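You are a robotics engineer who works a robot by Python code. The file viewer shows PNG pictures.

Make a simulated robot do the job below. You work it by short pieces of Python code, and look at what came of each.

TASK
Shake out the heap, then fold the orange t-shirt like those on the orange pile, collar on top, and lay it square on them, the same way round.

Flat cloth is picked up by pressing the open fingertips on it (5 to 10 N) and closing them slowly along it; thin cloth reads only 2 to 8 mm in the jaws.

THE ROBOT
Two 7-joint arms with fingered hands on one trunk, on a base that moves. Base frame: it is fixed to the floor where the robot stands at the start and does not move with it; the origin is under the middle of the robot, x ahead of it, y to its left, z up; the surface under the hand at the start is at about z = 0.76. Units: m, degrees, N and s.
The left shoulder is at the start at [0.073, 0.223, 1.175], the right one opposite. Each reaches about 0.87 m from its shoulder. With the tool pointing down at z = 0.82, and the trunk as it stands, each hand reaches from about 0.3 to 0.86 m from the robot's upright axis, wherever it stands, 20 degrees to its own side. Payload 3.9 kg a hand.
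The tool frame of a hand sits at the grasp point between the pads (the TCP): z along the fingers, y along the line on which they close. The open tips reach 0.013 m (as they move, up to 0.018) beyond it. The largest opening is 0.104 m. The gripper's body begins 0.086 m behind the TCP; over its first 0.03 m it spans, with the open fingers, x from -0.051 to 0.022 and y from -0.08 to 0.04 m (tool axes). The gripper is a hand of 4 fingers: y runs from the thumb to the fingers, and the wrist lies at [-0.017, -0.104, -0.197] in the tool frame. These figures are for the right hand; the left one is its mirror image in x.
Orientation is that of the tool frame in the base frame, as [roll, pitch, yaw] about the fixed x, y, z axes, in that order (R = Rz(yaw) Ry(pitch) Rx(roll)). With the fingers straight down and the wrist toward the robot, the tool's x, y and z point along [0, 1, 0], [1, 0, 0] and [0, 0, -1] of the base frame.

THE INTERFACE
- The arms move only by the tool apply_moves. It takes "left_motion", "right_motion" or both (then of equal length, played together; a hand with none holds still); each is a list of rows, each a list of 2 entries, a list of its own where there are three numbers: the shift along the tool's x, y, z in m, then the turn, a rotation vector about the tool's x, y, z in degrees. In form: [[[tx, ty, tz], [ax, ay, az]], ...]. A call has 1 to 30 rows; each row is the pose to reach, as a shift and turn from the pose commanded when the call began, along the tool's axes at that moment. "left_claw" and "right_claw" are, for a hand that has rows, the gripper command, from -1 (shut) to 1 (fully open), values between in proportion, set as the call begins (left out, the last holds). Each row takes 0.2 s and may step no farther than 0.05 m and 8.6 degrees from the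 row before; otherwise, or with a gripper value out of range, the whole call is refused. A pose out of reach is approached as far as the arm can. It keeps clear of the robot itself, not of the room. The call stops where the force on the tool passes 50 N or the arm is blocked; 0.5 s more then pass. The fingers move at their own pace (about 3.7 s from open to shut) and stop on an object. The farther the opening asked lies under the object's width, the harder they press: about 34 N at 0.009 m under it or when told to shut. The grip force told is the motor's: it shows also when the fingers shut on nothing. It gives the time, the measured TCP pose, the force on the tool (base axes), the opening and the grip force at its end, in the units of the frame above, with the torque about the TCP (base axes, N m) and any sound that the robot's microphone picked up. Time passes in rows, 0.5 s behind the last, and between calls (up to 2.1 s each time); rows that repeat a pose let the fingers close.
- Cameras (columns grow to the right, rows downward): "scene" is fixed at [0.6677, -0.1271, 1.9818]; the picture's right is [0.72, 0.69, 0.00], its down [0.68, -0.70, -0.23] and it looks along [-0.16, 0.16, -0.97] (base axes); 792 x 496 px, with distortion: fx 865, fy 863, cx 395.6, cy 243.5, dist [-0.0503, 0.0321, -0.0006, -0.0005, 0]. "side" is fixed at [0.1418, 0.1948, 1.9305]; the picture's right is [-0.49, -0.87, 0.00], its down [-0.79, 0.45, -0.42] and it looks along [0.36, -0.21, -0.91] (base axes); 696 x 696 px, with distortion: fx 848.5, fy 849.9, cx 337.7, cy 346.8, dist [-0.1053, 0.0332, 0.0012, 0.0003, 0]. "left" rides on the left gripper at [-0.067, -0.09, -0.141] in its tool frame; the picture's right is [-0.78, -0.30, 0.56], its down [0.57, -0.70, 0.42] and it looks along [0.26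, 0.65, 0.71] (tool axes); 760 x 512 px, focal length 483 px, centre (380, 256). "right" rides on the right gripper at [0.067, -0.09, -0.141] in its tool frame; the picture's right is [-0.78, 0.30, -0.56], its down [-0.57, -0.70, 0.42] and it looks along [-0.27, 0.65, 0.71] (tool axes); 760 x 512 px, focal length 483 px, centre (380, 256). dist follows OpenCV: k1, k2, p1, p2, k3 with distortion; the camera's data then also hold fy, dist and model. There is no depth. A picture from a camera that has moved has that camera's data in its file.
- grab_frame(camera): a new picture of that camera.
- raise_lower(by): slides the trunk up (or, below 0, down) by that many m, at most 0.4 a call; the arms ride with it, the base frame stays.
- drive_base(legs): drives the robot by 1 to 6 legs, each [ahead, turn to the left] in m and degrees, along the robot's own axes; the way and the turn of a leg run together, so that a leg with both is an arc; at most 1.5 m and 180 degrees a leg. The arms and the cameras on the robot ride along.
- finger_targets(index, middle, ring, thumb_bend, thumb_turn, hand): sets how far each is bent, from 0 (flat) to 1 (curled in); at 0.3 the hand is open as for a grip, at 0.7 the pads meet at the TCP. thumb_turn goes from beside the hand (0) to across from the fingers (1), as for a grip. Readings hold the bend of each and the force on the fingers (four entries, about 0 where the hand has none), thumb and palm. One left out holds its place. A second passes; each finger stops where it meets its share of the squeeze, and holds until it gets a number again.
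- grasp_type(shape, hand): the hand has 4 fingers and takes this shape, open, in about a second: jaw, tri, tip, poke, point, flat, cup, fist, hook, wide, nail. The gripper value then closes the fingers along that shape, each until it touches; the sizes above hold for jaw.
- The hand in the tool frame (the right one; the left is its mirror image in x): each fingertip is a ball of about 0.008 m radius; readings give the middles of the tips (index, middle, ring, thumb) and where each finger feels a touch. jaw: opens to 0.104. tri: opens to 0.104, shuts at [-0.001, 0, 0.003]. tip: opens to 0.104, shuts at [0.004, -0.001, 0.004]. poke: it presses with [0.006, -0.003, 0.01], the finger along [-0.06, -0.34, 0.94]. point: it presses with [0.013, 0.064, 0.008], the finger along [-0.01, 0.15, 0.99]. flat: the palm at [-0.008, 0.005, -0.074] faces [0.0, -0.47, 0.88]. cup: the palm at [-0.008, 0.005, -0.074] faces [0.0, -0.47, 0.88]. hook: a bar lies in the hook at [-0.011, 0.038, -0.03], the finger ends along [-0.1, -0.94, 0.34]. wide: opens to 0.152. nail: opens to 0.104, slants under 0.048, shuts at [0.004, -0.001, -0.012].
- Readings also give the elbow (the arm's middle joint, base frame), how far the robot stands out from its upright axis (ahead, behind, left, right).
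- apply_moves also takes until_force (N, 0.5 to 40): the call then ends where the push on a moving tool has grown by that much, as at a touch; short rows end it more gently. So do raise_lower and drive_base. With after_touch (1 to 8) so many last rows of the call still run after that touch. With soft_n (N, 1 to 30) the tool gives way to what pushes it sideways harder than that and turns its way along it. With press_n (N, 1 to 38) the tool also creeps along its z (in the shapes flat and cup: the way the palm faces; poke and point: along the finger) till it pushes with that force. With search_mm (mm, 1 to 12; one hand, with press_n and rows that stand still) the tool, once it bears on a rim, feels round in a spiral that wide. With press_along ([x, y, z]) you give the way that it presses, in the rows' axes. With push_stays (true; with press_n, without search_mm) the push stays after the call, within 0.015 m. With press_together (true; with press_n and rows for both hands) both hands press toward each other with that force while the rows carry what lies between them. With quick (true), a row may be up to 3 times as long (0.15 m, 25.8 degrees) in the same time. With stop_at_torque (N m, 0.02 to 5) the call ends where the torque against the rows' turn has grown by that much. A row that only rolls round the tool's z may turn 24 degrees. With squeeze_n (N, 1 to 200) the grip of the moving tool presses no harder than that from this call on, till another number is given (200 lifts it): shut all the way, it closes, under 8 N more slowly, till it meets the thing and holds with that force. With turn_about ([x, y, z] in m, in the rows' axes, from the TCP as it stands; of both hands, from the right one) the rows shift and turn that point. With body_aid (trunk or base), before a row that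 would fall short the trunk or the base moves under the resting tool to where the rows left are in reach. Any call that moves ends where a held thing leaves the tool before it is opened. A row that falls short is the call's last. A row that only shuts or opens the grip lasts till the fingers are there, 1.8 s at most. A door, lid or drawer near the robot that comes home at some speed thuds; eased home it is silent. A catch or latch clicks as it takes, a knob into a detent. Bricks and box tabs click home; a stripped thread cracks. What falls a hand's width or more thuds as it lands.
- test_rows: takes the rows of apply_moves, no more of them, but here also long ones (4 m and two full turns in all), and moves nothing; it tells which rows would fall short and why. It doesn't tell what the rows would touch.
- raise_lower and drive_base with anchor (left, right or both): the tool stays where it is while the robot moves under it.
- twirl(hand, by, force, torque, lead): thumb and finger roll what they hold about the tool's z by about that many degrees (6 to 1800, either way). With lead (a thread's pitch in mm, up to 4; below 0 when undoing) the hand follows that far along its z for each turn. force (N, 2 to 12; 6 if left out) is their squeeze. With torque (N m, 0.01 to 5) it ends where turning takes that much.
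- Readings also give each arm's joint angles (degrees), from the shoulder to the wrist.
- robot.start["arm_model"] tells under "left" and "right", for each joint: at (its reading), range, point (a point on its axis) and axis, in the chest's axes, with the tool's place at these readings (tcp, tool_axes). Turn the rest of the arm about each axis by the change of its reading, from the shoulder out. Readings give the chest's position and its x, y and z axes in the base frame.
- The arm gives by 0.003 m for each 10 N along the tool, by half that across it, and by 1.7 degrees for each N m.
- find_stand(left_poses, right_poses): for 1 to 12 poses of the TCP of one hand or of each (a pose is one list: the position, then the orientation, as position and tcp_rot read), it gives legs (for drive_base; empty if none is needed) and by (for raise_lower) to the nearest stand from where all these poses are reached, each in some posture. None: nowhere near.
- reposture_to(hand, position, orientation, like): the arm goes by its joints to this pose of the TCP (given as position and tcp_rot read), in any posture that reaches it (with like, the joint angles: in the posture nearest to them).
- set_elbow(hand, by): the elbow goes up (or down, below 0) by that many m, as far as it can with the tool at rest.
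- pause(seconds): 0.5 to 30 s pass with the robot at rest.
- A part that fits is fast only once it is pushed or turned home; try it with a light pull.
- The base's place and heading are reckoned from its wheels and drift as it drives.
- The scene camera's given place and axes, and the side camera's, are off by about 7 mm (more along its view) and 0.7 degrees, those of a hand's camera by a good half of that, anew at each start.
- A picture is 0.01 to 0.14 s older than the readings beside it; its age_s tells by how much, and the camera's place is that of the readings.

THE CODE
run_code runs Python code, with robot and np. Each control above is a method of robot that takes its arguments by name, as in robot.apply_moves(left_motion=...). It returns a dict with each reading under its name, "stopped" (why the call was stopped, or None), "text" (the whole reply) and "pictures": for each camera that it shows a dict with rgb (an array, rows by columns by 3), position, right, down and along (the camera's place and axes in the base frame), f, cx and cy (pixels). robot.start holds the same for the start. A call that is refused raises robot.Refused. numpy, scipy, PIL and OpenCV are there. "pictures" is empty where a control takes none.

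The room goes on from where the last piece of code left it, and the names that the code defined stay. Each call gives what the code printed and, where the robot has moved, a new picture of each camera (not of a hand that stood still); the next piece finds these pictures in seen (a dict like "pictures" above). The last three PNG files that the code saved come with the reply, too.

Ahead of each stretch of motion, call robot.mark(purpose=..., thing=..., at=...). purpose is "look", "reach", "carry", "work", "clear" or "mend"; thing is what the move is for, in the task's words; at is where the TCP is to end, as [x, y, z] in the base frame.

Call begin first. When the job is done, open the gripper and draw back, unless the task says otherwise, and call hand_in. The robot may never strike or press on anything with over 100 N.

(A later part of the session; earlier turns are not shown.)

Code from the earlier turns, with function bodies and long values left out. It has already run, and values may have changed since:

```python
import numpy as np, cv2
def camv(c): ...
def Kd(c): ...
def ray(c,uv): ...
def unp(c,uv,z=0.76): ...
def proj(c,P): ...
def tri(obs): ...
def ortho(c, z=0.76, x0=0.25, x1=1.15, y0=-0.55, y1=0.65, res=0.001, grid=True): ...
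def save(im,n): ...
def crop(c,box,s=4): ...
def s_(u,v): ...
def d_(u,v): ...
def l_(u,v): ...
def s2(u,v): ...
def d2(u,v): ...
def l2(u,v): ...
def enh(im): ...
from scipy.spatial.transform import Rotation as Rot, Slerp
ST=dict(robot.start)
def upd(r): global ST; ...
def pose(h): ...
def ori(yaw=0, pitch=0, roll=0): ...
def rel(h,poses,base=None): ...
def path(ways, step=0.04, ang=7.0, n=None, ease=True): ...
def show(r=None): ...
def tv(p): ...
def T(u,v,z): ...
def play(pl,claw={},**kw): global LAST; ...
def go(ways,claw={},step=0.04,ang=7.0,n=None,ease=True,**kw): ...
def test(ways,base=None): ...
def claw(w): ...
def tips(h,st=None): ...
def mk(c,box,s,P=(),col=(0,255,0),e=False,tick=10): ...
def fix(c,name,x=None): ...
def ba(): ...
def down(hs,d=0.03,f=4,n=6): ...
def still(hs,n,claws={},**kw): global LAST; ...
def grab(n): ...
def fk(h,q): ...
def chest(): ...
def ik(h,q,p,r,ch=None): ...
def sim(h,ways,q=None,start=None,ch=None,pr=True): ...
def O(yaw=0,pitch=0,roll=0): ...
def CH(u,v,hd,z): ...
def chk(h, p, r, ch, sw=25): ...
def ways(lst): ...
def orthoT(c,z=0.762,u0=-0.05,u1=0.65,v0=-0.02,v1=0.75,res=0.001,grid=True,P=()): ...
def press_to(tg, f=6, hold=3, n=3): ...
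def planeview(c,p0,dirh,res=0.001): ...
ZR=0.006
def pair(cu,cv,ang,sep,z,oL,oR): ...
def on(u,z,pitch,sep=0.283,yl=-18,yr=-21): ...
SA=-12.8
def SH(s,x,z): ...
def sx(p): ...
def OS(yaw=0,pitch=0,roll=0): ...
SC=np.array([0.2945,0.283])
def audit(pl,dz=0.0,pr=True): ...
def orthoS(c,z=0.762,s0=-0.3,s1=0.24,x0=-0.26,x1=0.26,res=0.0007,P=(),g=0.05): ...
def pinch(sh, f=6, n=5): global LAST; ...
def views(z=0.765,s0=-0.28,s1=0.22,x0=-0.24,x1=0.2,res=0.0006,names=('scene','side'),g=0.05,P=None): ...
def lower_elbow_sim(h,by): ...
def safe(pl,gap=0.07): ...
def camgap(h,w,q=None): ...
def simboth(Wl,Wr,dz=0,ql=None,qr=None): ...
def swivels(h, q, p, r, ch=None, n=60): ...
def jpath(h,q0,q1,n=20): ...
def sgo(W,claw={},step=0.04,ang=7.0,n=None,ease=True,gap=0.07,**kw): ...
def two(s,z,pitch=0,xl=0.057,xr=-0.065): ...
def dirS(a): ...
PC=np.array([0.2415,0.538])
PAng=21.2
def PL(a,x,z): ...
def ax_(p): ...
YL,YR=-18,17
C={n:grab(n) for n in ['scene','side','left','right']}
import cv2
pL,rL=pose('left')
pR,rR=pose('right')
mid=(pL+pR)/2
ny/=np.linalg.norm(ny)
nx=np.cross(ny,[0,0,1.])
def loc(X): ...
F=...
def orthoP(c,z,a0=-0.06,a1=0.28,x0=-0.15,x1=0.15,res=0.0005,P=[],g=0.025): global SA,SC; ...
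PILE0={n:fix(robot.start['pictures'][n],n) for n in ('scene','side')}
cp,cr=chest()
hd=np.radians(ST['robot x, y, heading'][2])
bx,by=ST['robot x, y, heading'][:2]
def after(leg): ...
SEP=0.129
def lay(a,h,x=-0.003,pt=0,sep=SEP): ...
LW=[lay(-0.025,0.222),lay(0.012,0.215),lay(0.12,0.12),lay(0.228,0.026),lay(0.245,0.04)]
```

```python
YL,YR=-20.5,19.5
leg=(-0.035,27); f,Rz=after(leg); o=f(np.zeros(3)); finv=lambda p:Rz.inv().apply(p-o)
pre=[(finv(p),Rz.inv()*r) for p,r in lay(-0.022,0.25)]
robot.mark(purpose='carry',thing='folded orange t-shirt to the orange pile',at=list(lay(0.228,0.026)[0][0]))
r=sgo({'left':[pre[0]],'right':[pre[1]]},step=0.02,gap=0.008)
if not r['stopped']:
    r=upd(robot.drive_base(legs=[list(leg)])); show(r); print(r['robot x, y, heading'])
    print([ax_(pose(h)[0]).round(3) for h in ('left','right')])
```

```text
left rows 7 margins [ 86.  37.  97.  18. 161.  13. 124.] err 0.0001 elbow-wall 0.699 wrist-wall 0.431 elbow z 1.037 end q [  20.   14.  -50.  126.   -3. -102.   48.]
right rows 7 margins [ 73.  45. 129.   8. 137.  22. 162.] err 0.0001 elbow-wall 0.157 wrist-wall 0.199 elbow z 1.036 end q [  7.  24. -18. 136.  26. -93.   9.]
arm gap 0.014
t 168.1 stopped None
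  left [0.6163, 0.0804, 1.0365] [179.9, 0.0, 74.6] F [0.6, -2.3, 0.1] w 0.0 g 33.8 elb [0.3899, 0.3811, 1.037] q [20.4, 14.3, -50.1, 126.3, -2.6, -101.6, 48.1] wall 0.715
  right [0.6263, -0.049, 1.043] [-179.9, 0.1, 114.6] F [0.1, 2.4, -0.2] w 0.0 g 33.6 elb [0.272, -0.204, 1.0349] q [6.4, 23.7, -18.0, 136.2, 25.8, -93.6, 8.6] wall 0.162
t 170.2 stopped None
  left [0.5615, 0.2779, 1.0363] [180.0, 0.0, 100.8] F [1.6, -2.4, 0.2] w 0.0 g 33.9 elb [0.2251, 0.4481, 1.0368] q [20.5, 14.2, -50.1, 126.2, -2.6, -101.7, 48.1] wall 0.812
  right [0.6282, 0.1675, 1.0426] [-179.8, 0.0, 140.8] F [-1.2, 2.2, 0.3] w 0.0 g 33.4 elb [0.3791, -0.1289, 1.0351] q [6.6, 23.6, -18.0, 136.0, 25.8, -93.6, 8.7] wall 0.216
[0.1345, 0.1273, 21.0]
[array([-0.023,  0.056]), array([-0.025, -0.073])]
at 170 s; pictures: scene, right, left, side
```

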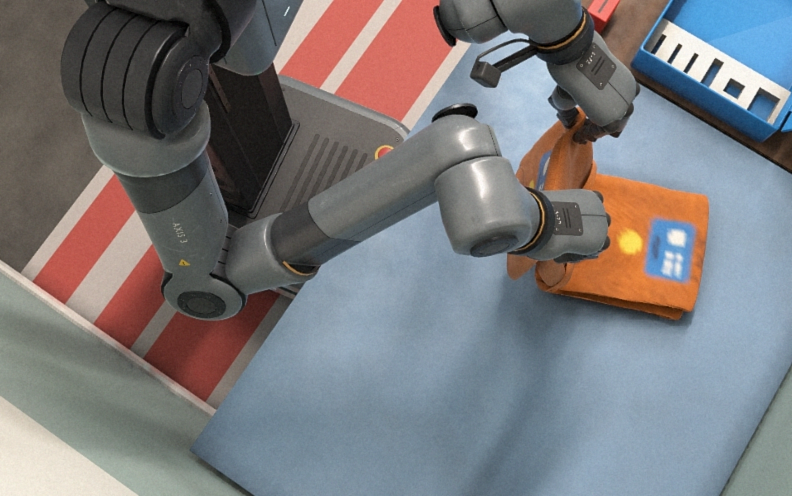

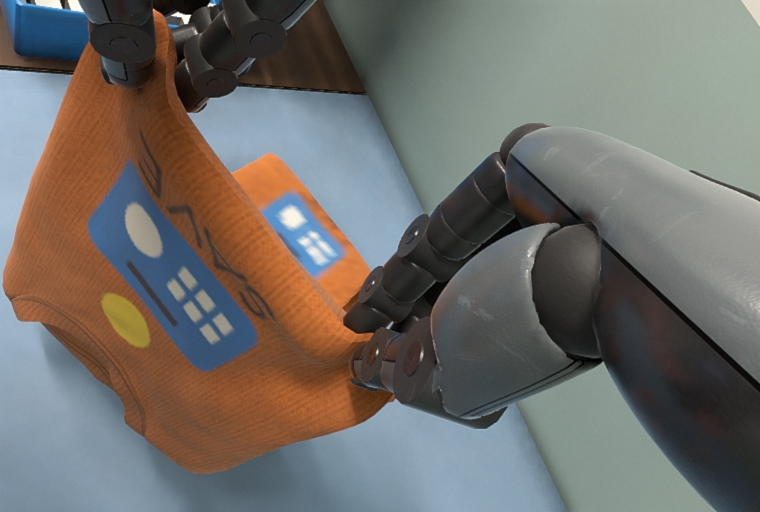

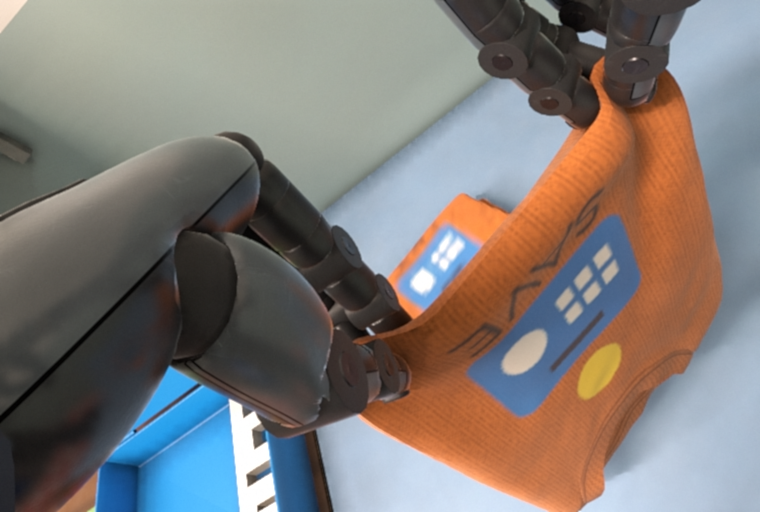

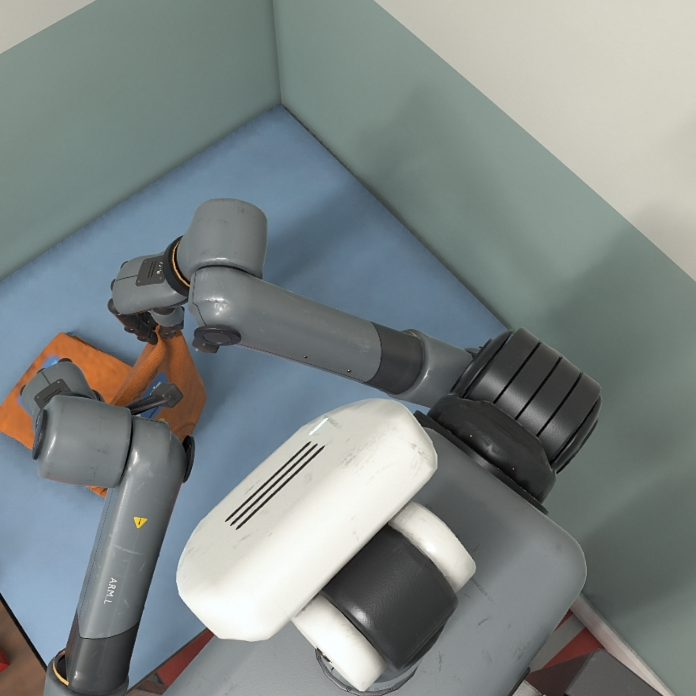

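```python
C={n:grab(n) for n in ['scene','side','left','right']}
save(np.hstack([orthoP(C[n],0.787,-0.1,0.28,-0.14,0.14,0.0006) for n in ('scene','left','right')]),'p.png')
def crop(n,x0,y0,w,h,k,P=[]):
    im=cv2.resize(np.ascontiguousarray(C[n]['rgb'][y0:y0+h,x0:x0+w]),None,fx=k,fy=k,interpolation=cv2.INTER_CUBIC)
    for X in P:
        u,v=proj(C[n],X)[0]; cv2.circle(im,(int((u-x0+0.5)*k),int((v-y0+0.5)*k)),3,(0,255,0),-1)
    return im
P=[t for h in ('left','right') for t in tips(h)]
save(np.hstack([crop('scene',480,80,200,230,3.5,P),crop('side',20,270,210,230,3.5,P)]),'q.png')
```

```text
at 171 s; pictures: p.png, q.png
```

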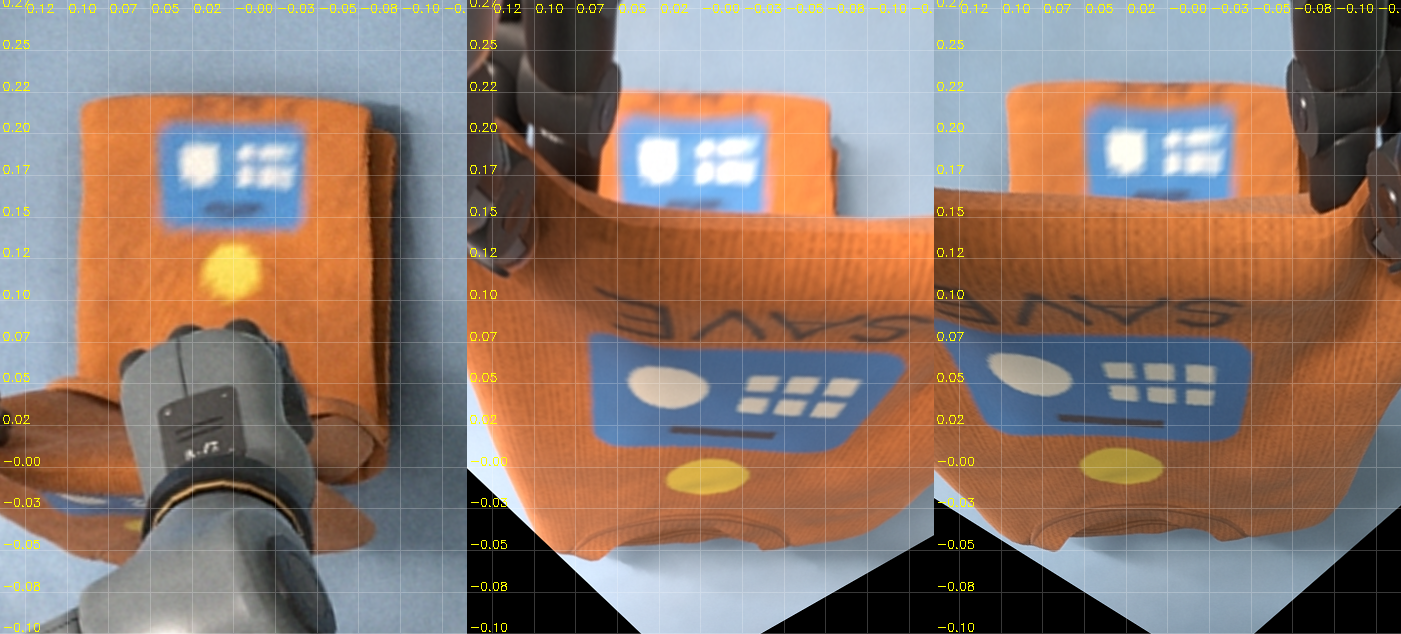

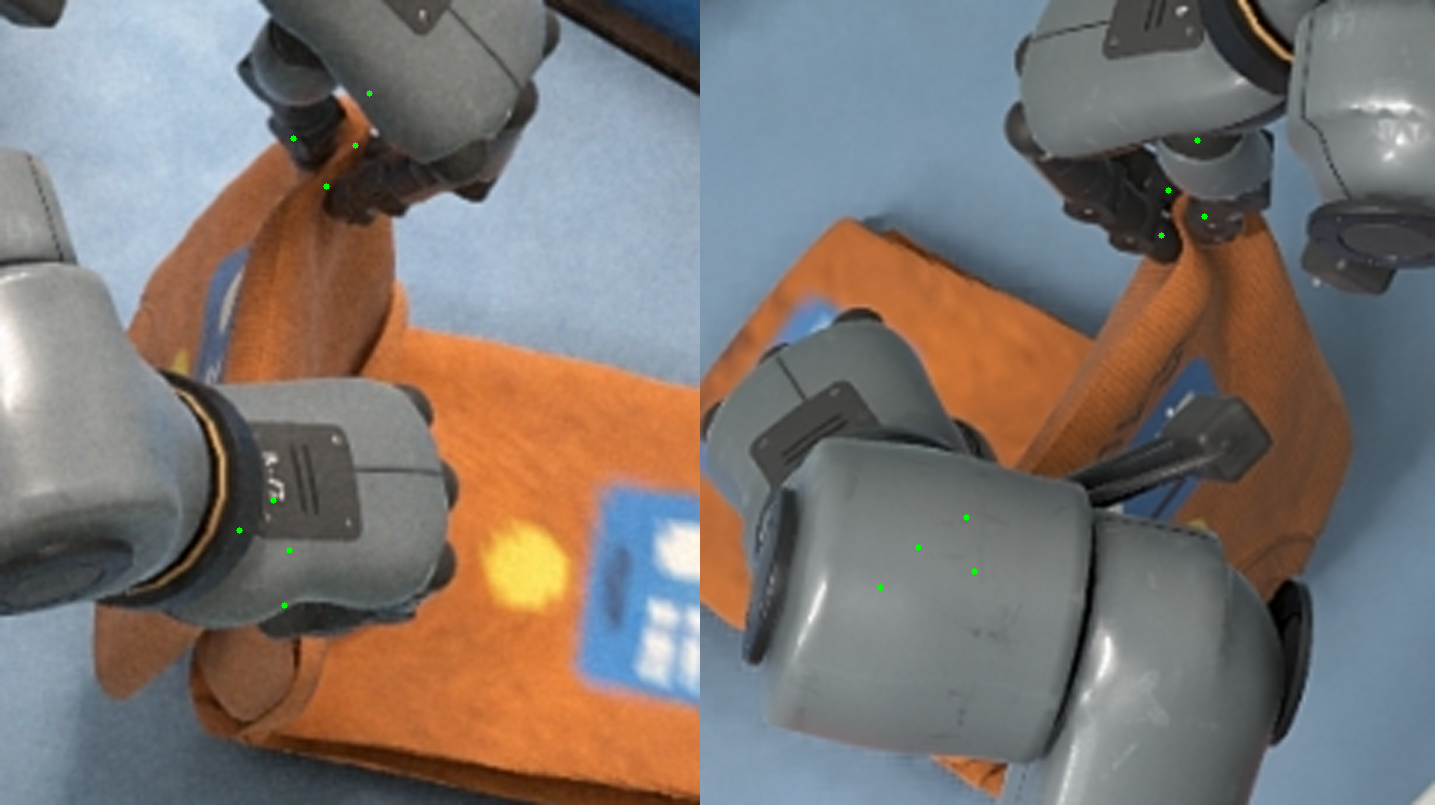

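```python
X0=0.001
LW=[lay(0.008,0.217,X0),lay(0.045,0.188,X0),lay(0.125,0.12,X0),lay(0.2,0.052,X0)]
r=sgo(ways(LW),step=0.024,gap=0.005)
C={n:grab(n) for n in ['scene','side','left','right']}
P=[ax_(t) for h in ('left','right') for t in tips(h)]
save(np.hstack([orthoP(C[n],0.80,-0.1,0.28,-0.14,0.14,0.0005,P) for n in ('scene','side')]),'p.png')
```

```text
left rows 15 margins [ 85.  35.  97.  19. 154.  15. 124.] err 0.0 elbow-wall 0.802 wrist-wall 0.604 elbow z 1.037 end q [ 35.  12. -44.  65.  10. -53.  42.]
right rows 15 margins [ 73.  34. 120.  10. 135.  23. 164.] err 0.0 elbow-wall 0.218 wrist-wall 0.387 elbow z 1.034 end q [ 36.  11. -27.  61.  29. -51.  -4.]
arm gap 0.015
t 174.8 stopped None
  left [0.7456, 0.4039, 0.8391] [179.9, 0.0, 101.6] F [0.5, -0.8, 0.6] w 0.0 g 33.9 elb [0.297, 0.4491, 1.0748] q [34.9, 11.3, -43.1, 65.0, 8.7, -53.2, 41.0] wall 0.799
  right [0.8134, 0.2949, 0.8457] [-179.9, 0.0, 141.5] F [-0.8, 1.6, 0.4] w 0.0 g 33.9 elb [0.482, -0.003, 1.0849] q [36.6, 12.4, -28.9, 61.1, 30.5, -50.7, -3.3] wall 0.321
at 175 s; pictures: scene, right, left, side, p.png
```

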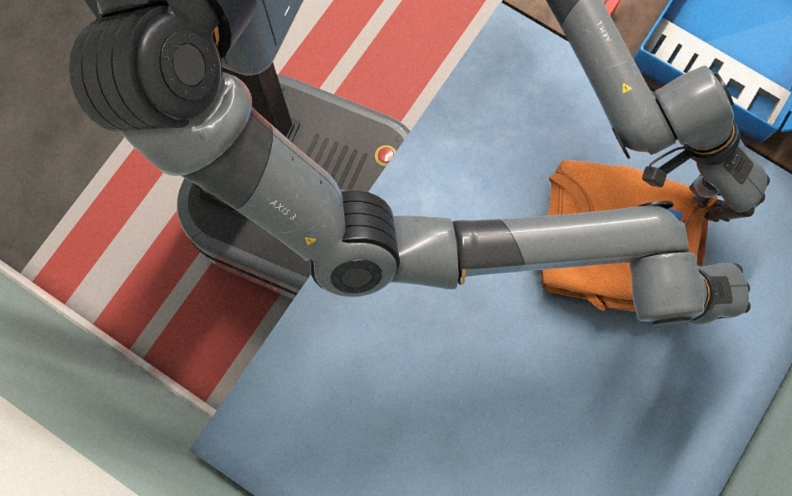

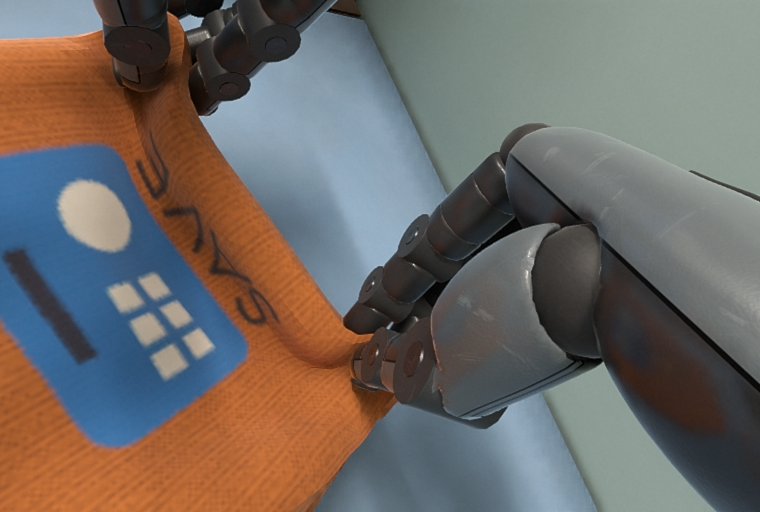

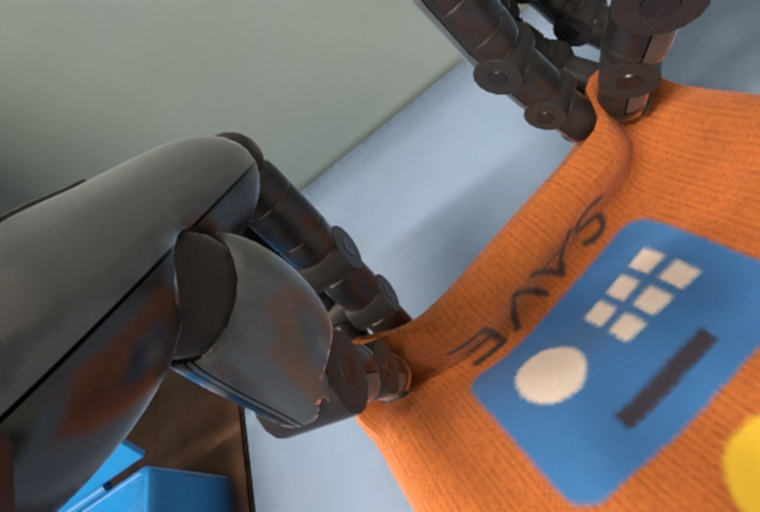

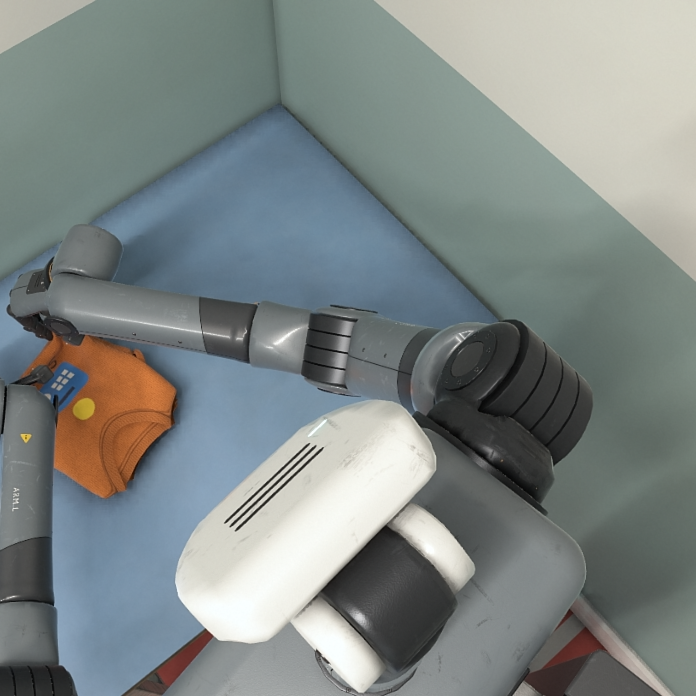

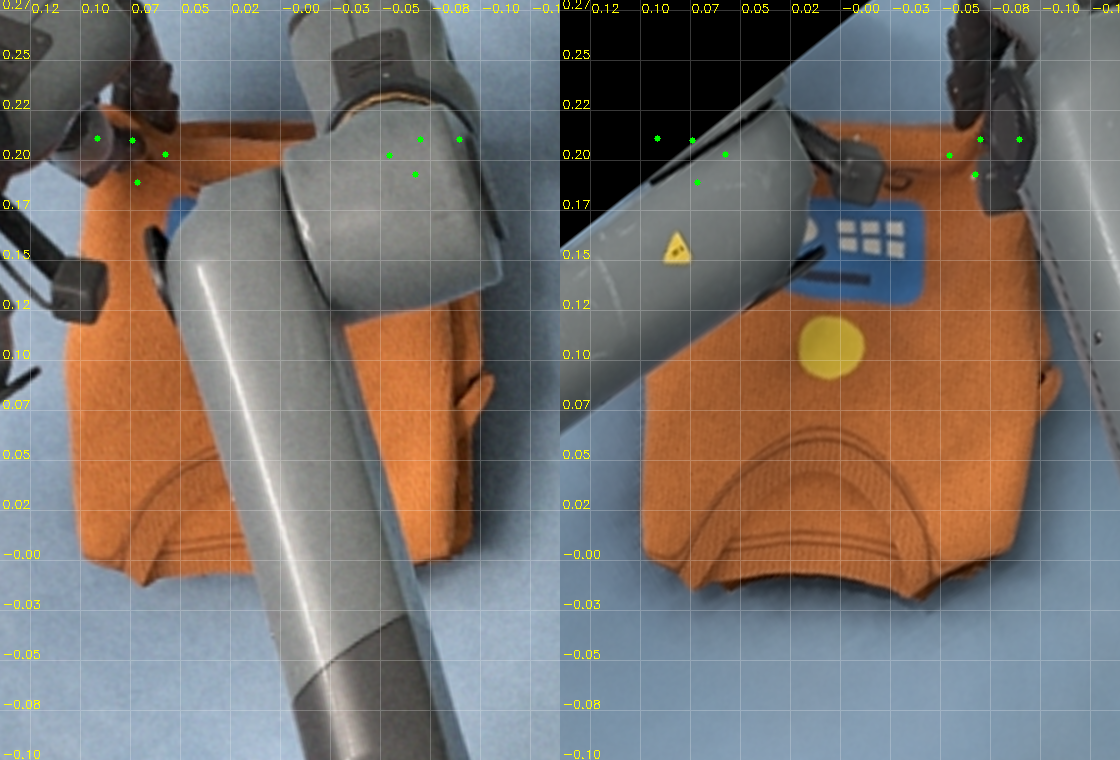

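```python
r=sgo(ways([lay(0.217,0.034,0.002)]),n=3,ease=False,gap=0.005)
C={n:grab(n) for n in ['scene','side','left','right']}
P=[ax_(t) for h in ('left','right') for t in tips(h)]
save(np.hstack([orthoP(C[n],0.80,-0.1,0.28,-0.14,0.14,0.0005,P) for n in ('scene','side')]),'p.png')
```

```text
left rows 3 margins [102.  32. 103.  54. 153.  64. 131.] err 0.0 elbow-wall 0.788 wrist-wall 0.689 elbow z 1.078 end q [ 38.   9. -44.  56.  11. -48.  40.]
right rows 3 margins [104.  33. 117.  48. 131.  66. 166.] err 0.0 elbow-wall 0.327 wrist-wall 0.473 elbow z 1.09 end q [ 42.  10. -30.  50.  33. -45.  -6.]
arm gap 0.014
t 175.7 stopped None
  left [0.7582, 0.4129, 0.822] [179.8, 0.1, 101.2] F [0.2, -1.7, 1.6] w 0.0 g 34.1 elb [0.3142, 0.4528, 1.0897] q [39.6, 12.1, -48.5, 57.0, 13.5, -47.2, 43.3] wall 0.8
  right [0.8269, 0.3042, 0.8291] [-179.9, -0.1, 141.5] F [-2.2, 0.3, 4.0] w 0.0 g 33.7 elb [0.4969, 0.0149, 1.1039] q [42.3, 11.8, -33.4, 50.2, 36.0, -44.5, -4.2] wall 0.335
at 177 s; pictures: scene, right, left, side, p.png
```

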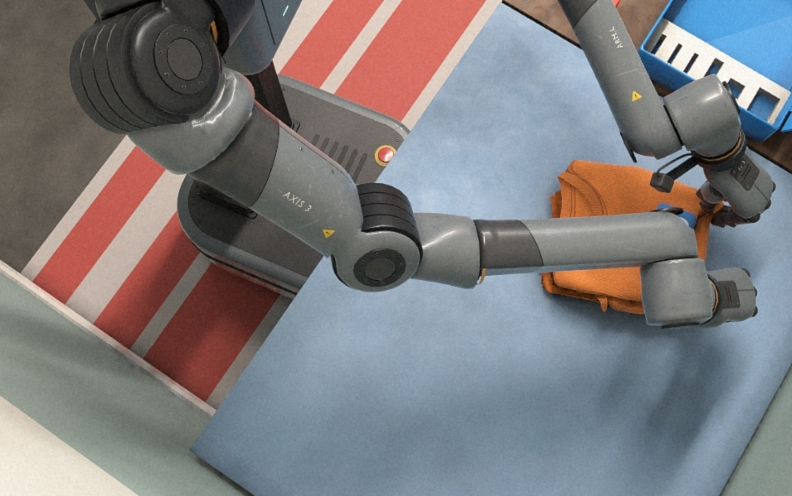

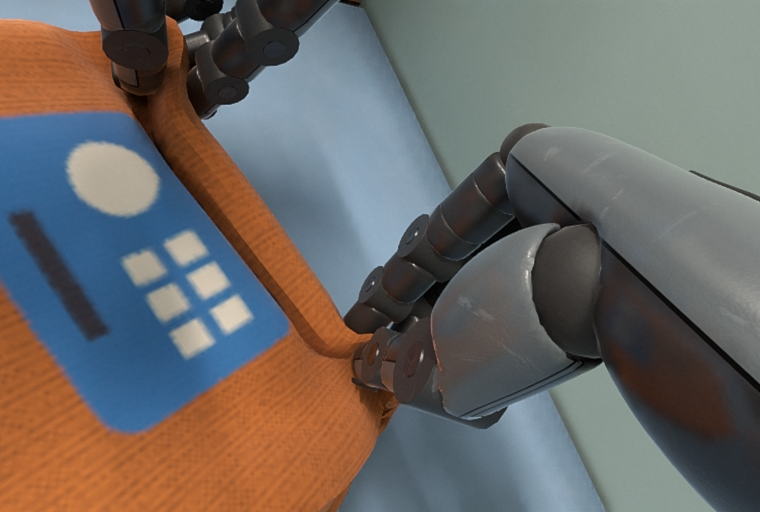

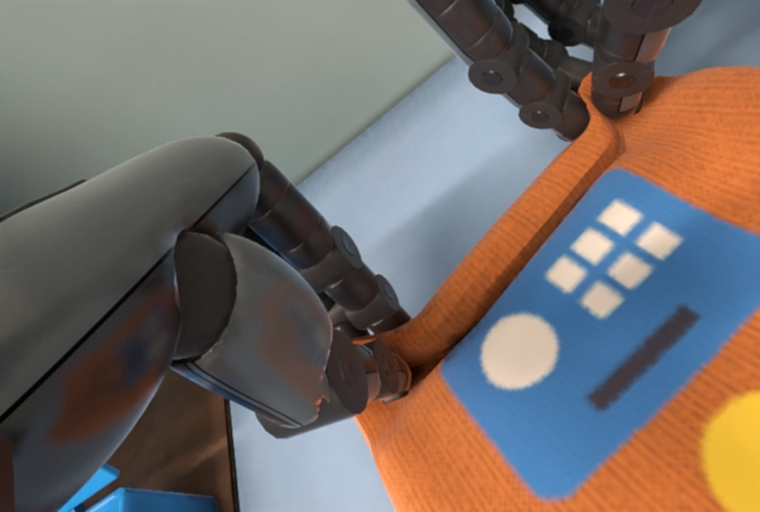

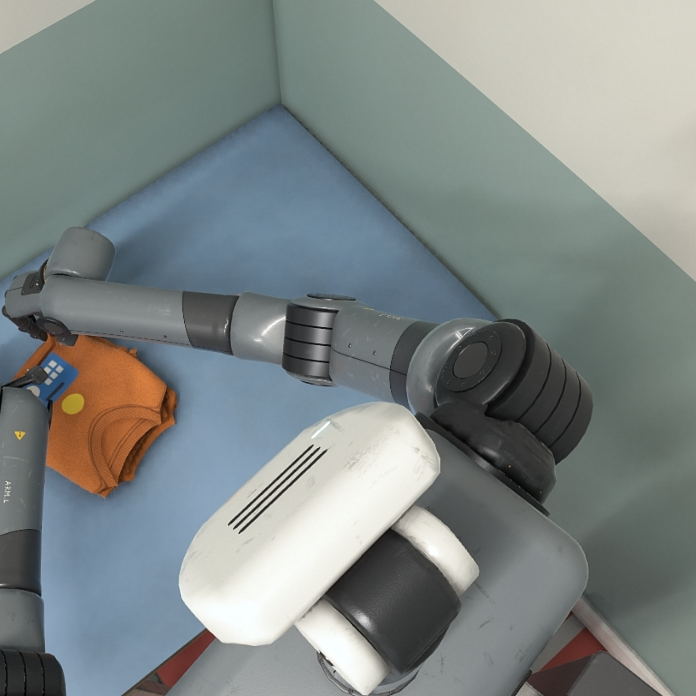

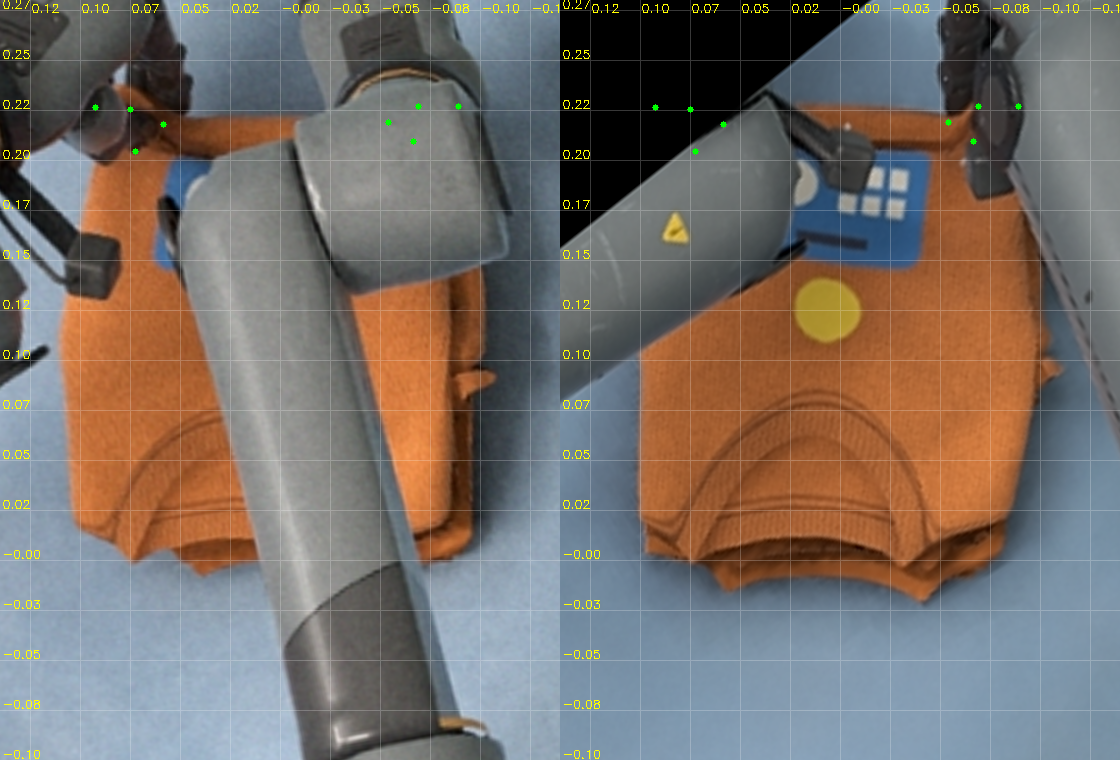

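```python
def blob(c,lo,hi,roi=None):
    hsv=cv2.cvtColor(np.ascontiguousarray(c['rgb']),cv2.COLOR_RGB2HSV); m=cv2.inRange(hsv,lo,hi)
    n,l,s,ce=cv2.connectedComponentsWithStats(m); return [(s[i,4],ce[i].round(1)) for i in np.argsort(-s[1:,4])[:3]+1]
save(np.hstack([crop('scene',530,140,220,200,3.5),crop('side',0,310,200,200,3.5)]),'q.png')
def pl3(X): return np.r_[ax_(X),X[2]].round(3)
for k,o in {'disc':[('left',(519,350)),('right',(113,178))],'barL':[('left',(595,402)),('right',(20,213))],'barR':[('left',(693,313)),('right',(98,335)),('side',(62,385))]}.items():
    X,res=tri([(C[n],uv) for n,uv in o]); print(k,pl3(X),res)
save(np.hstack([C['left']['rgb'],C['right']['rgb']]),'h.png')
```

```text
disc [0.178 0.033 0.823] [array([-6.1, -5.4]), array([-7.7,  4.1])]
barL [0.15  0.032 0.827] [array([-8.2, -7. ]), array([-10.8,   5.1])]
barR [ 0.147 -0.004  0.82 ] [array([-8.2, -6.5]), array([-10.4,   8.1]), array([-0.5,  0.1])]
at 177 s; pictures: q.png, h.png
```

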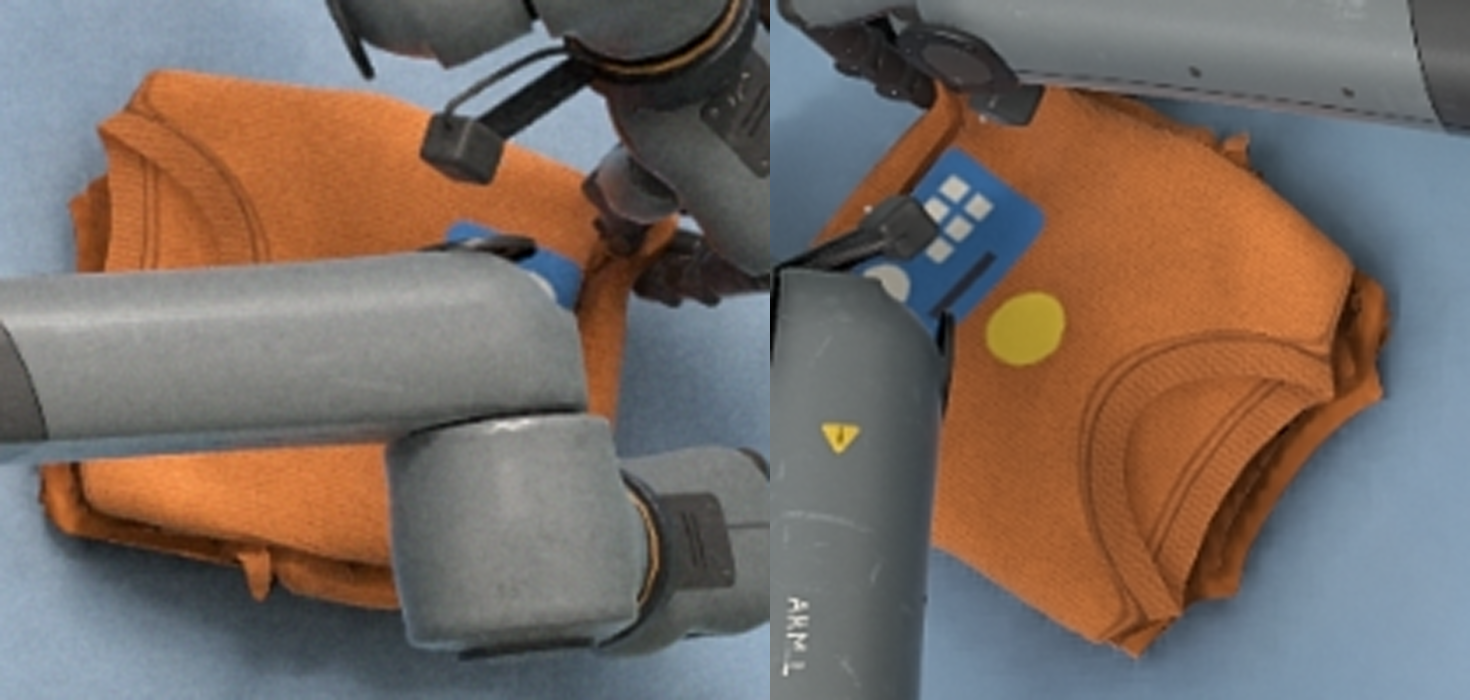

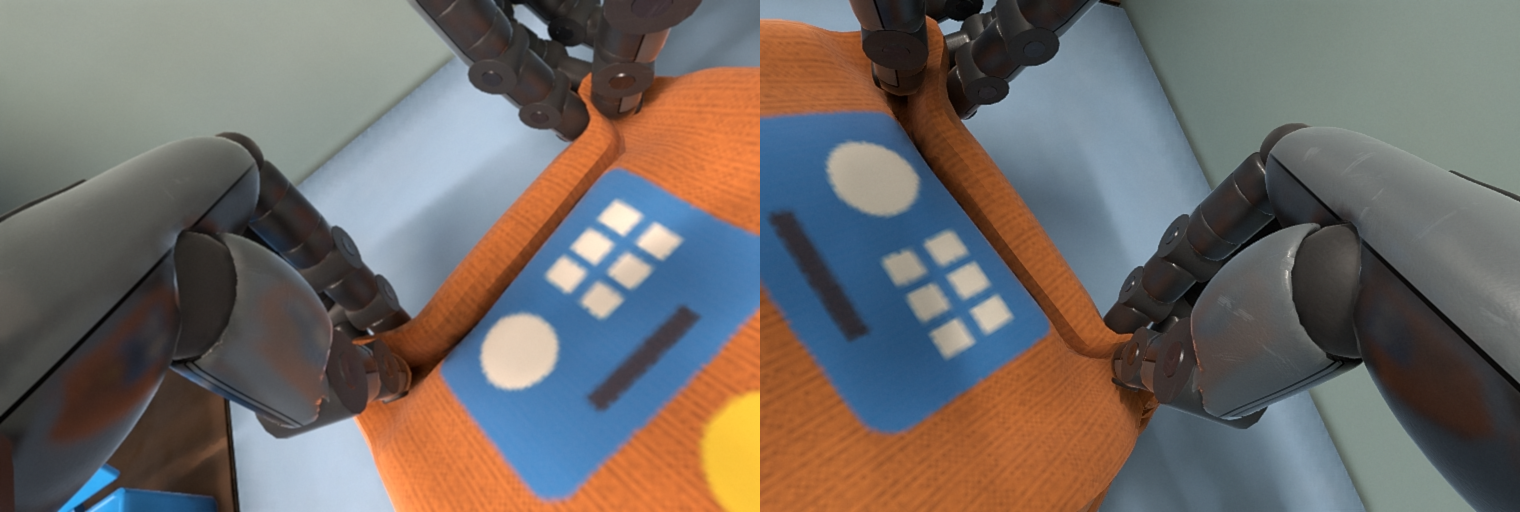

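```python
robot.mark(purpose='clear',thing='folded orange t-shirt on the pile',at=list(PL(0.19,0.16,0.93)))
rows=[[[0,0.015*min(1,(i+1)/5),-0.006*(i+1)/6],[0,0,0]] for i in range(6)]
r=upd(robot.apply_moves(left_motion=rows,right_motion=rows,left_claw=claw(0.03),right_claw=claw(0.03))); show(r)
save(np.hstack([grab('left')['rgb'],grab('right')['rgb']]),'h.png')
aL=ax_(pose('left')[0]); aR=ax_(pose('right')[0]); print(aL,aR)
W={'left':[(PL(aL[0]+0.002,aL[1]+0.004,0.875),O(PAng+YL,2)),(PL(0.20,0.15,0.94),O(PAng+YL,10))],
   'right':[(PL(aR[0]+0.002,aR[1]-0.004,0.881),O(PAng+YR,2)),(PL(0.20,-0.17,0.946),O(PAng+YR-8,10))]}
r=sgo(W,step=0.03,gap=0.0)
C={n:grab(n) for n in ['scene','side','left','right']}
save(np.hstack([orthoP(C[n],0.815,-0.06,0.28,-0.14,0.14,0.0005) for n in ('scene','side')]),'p.png')
```

```text
t 178.7 stopped None
  left [0.7738, 0.4168, 0.8271] [179.8, 0.0, 101.2] F [-0.4, 0.1, 0.5] w 0.0315 g 0.0 elb [0.3289, 0.4461, 1.1] q [42.7, 10.5, -48.3, 52.1, 15.4, -45.8, 42.0] wall 0.79
  right [0.8367, 0.3154, 0.8324] [-179.9, -0.1, 141.5] F [-0.2, 0.0, 0.4] w 0.0315 g 0.0 elb [0.504, 0.0329, 1.118] q [46.3, 9.9, -33.6, 44.1, 38.0, -43.0, -5.8] wall 0.352
[0.23082665 0.06164891] [ 0.23064333 -0.05767559]
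left rows 7 margins [ 92.  35. 100.  48. 149.  57. 129.] err 0.0 elbow-wall 0.8 wrist-wall 0.695 elbow z 1.079 end q [ 26.  31. -39.  96.  11. -57.  42.]
right rows 7 margins [ 96.  35. 114.  48. 128.  62. 168.] err 0.0 elbow-wall 0.238 wrist-wall 0.364 elbow z 1.088 end q [ 30.  27. -22.  81.  34. -53.   2.]
arm gap 0.008
t 181.8 stopped None
  left [0.7007, 0.4761, 0.9401] [170.5, 0.1, 101.6] F [-0.2, 0.2, 0.3] w 0.0315 g 0.1 elb [0.2241, 0.532, 1.08] q [25.9, 30.9, -39.4, 95.7, 11.0, -57.7, 42.3] wall 0.894
  right [0.8699, 0.2039, 0.9464] [169.9, 0.1, 133.3] F [0.2, 0.0, 0.1] w 0.0315 g 0.1 elb [0.4841, -0.0849, 1.0862] q [29.7, 26.4, -21.3, 81.4, 33.7, -52.6, 1.8] wall 0.24
at 182 s; pictures: scene, right, left, side, h.png, p.png
```

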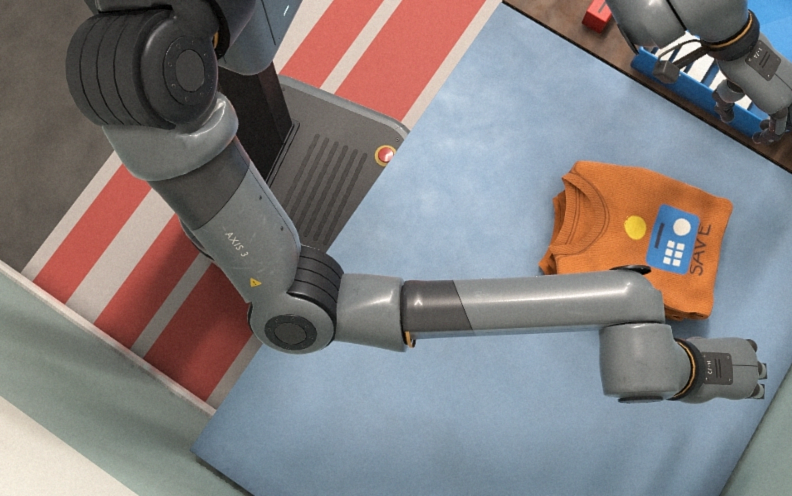

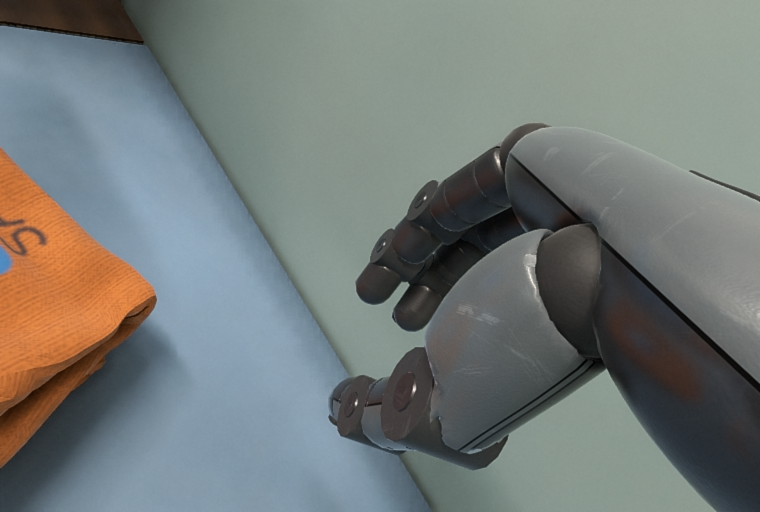

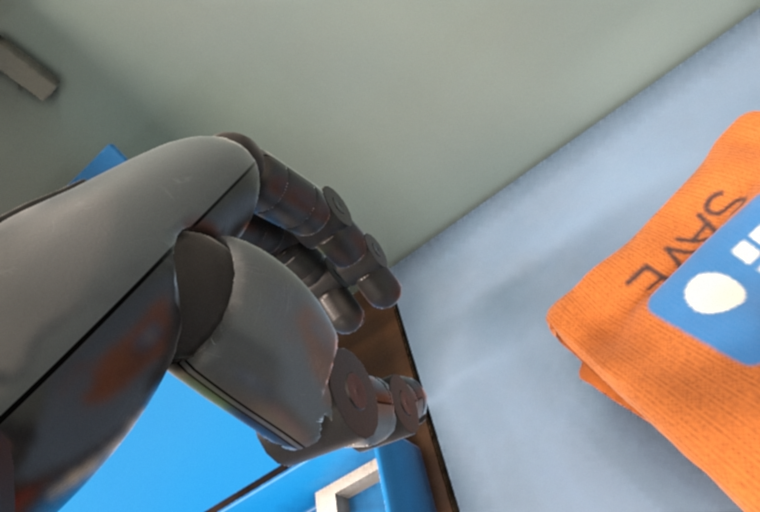

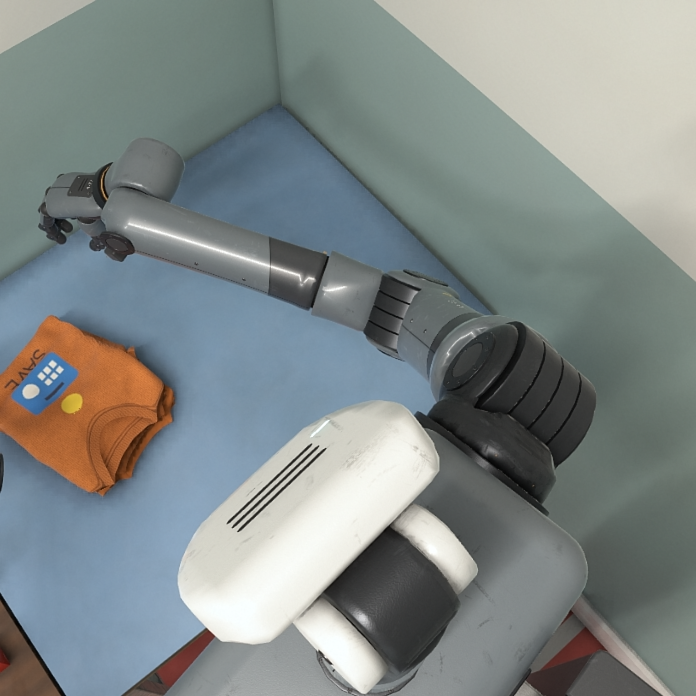

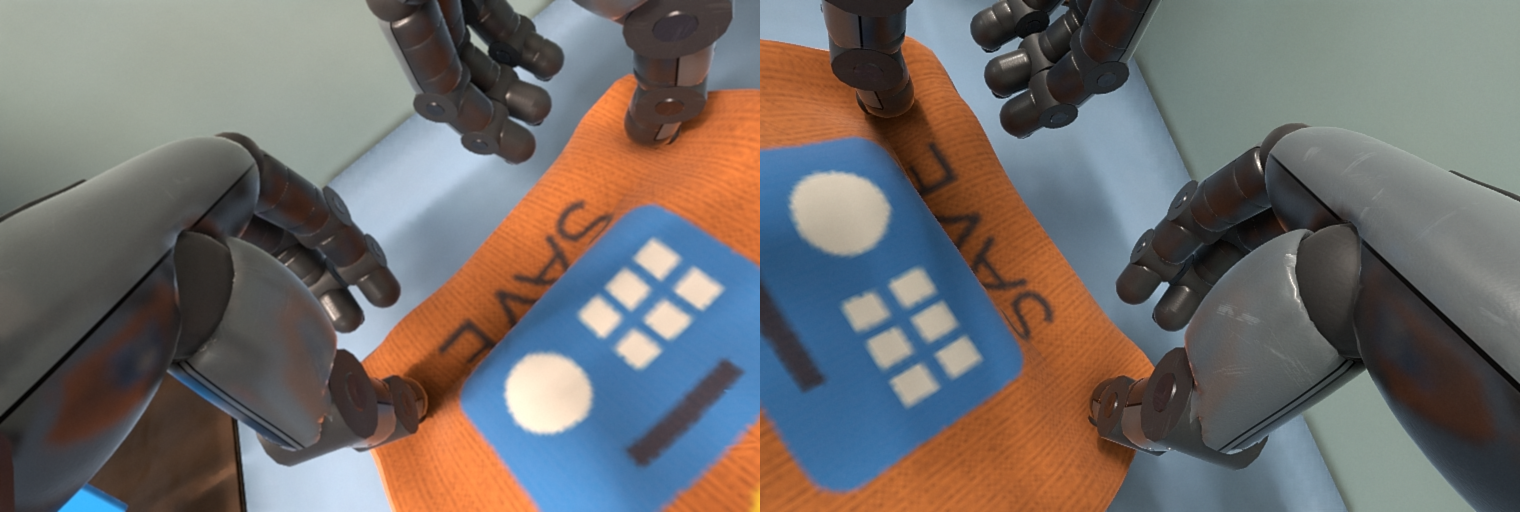

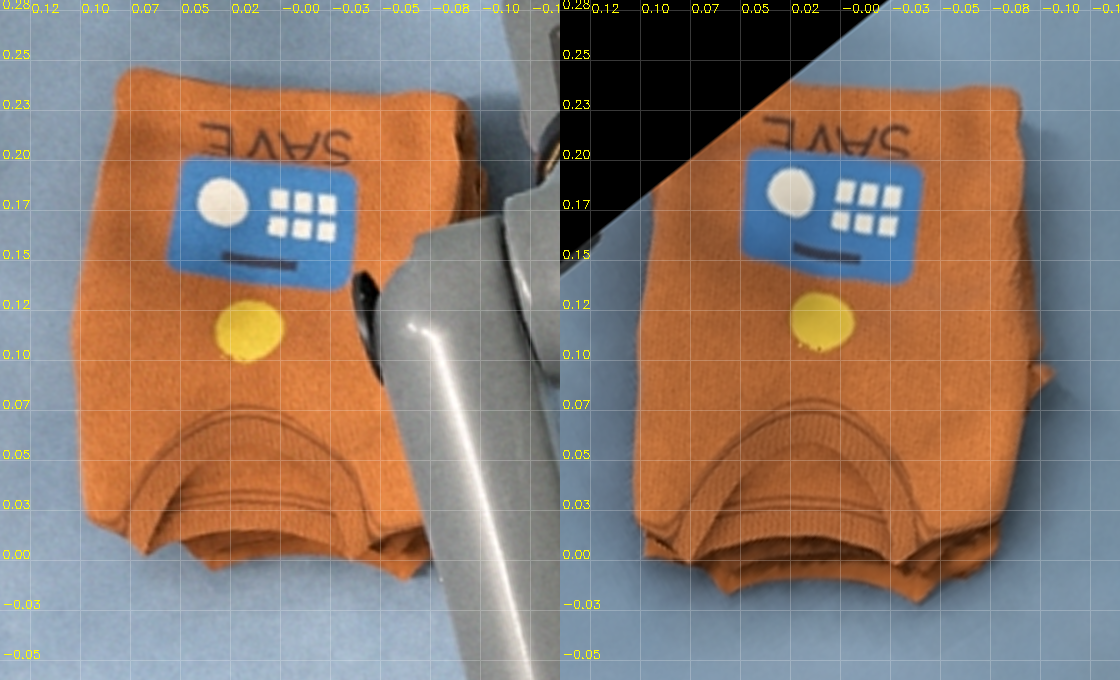

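```python
def o2px(n,a,x,z=0.815): return proj(C[n],PL(a,x,z))[0]
def px2ax(px,py,off): return 0.28-py*0.0005, 0.14-(px-off)*0.0005
feat={'sun':((250,331),(822,321)),'disc':((223,202),(791,192)),'barL':((222,257),(793,246)),'barR':((297,266),(860,260)),'tipL':((145,555),(692,562)),'tipR':((355,561),(901,565)),'neck':((245,406),(812,398)),'farR':((464,100),(1019,92)),'shL':((87,518),(637,522)),'S':((350,132),(908,128)),'E':((200,126),(764,119))}
for k,(p1,p2) in feat.items():
    X,res=tri([(C['scene'],o2px('scene',*px2ax(*p1,0))),(C['side'],o2px('side',*px2ax(*p2,560)))]); print(k,pl3(X),res)
print('pile before')
featP={'sun':((298,326),(899,321)),'disc':((258,197),(858,192)),'farR':((463,131),(1063,124))}
for k,(p1,p2) in featP.items():
    a1=(0.28-p1[1]*0.0005,0.15-p1[0]*0.0005); a2=(0.28-p2[1]*0.0005,0.15-(p2[0]-600)*0.0005)
    X,res=tri([(PILE0['scene'],proj(PILE0['scene'],PL(*a1,0.787))[0]),(PILE0['side'],proj(PILE0['side'],PL(*a2,0.787))[0])]); print(k,pl3(X),res)
save(np.hstack([crop('scene',520,140,230,200,3.5),crop('side',0,300,200,200,3.5)]),'q.png')
save(np.hstack([orthoP(PILE0['side'],0.77,-0.06,0.28,-0.14,0.14,0.0005),orthoP(C['side'],0.77,-0.06,0.28,-0.14,0.14,0.0005)]),'p.png')
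```

```text
sun [0.112 0.011 0.829] [array([ 0.5, -0.2]), array([0.5, 0.1])]
disc [0.177 0.026 0.826] [array([ 0.8, -0.3]), array([0.8, 0.1])]
barL [0.149 0.025 0.828] [array([ 0.7, -0.3]), array([0.7, 0.1])]
barR [ 0.147 -0.009  0.82 ] [array([ 0.6, -0.2]), array([0.6, 0.1])]
tipL [0.004 0.072 0.801] [array([-0.,  0.]), array([-0., -0.])]
tipR [ 0.002 -0.034  0.802] [array([ 0.5, -0.2]), array([0.5, 0.1])]
neck [0.076 0.015 0.824] [array([ 0.6, -0.2]), array([0.6, 0.1])]
farR [ 0.232 -0.091  0.814] [array([ 1.6, -0.5]), array([1.5, 0.2])]
shL [0.023 0.1   0.805] [array([ 0.2, -0.1]), array([0.2, 0. ])]
S [ 0.215 -0.034  0.815] [array([ 0.7, -0.3]), array([0.7, 0.1])]
E [0.216 0.039 0.821] [array([ 0.7, -0.3]), array([0.7, 0.1])]
pile before
sun [0.117 0.001 0.79 ] [array([ 0.6, -0.2]), array([0.7, 0.1])]
disc [0.182 0.021 0.789] [array([ 0.7, -0.3]), array([0.7, 0.1])]
farR [ 0.215 -0.081  0.79 ] [array([ 1. , -0.3]), array([1. , 0.1])]
at 182 s; pictures: q.png, p.png
```

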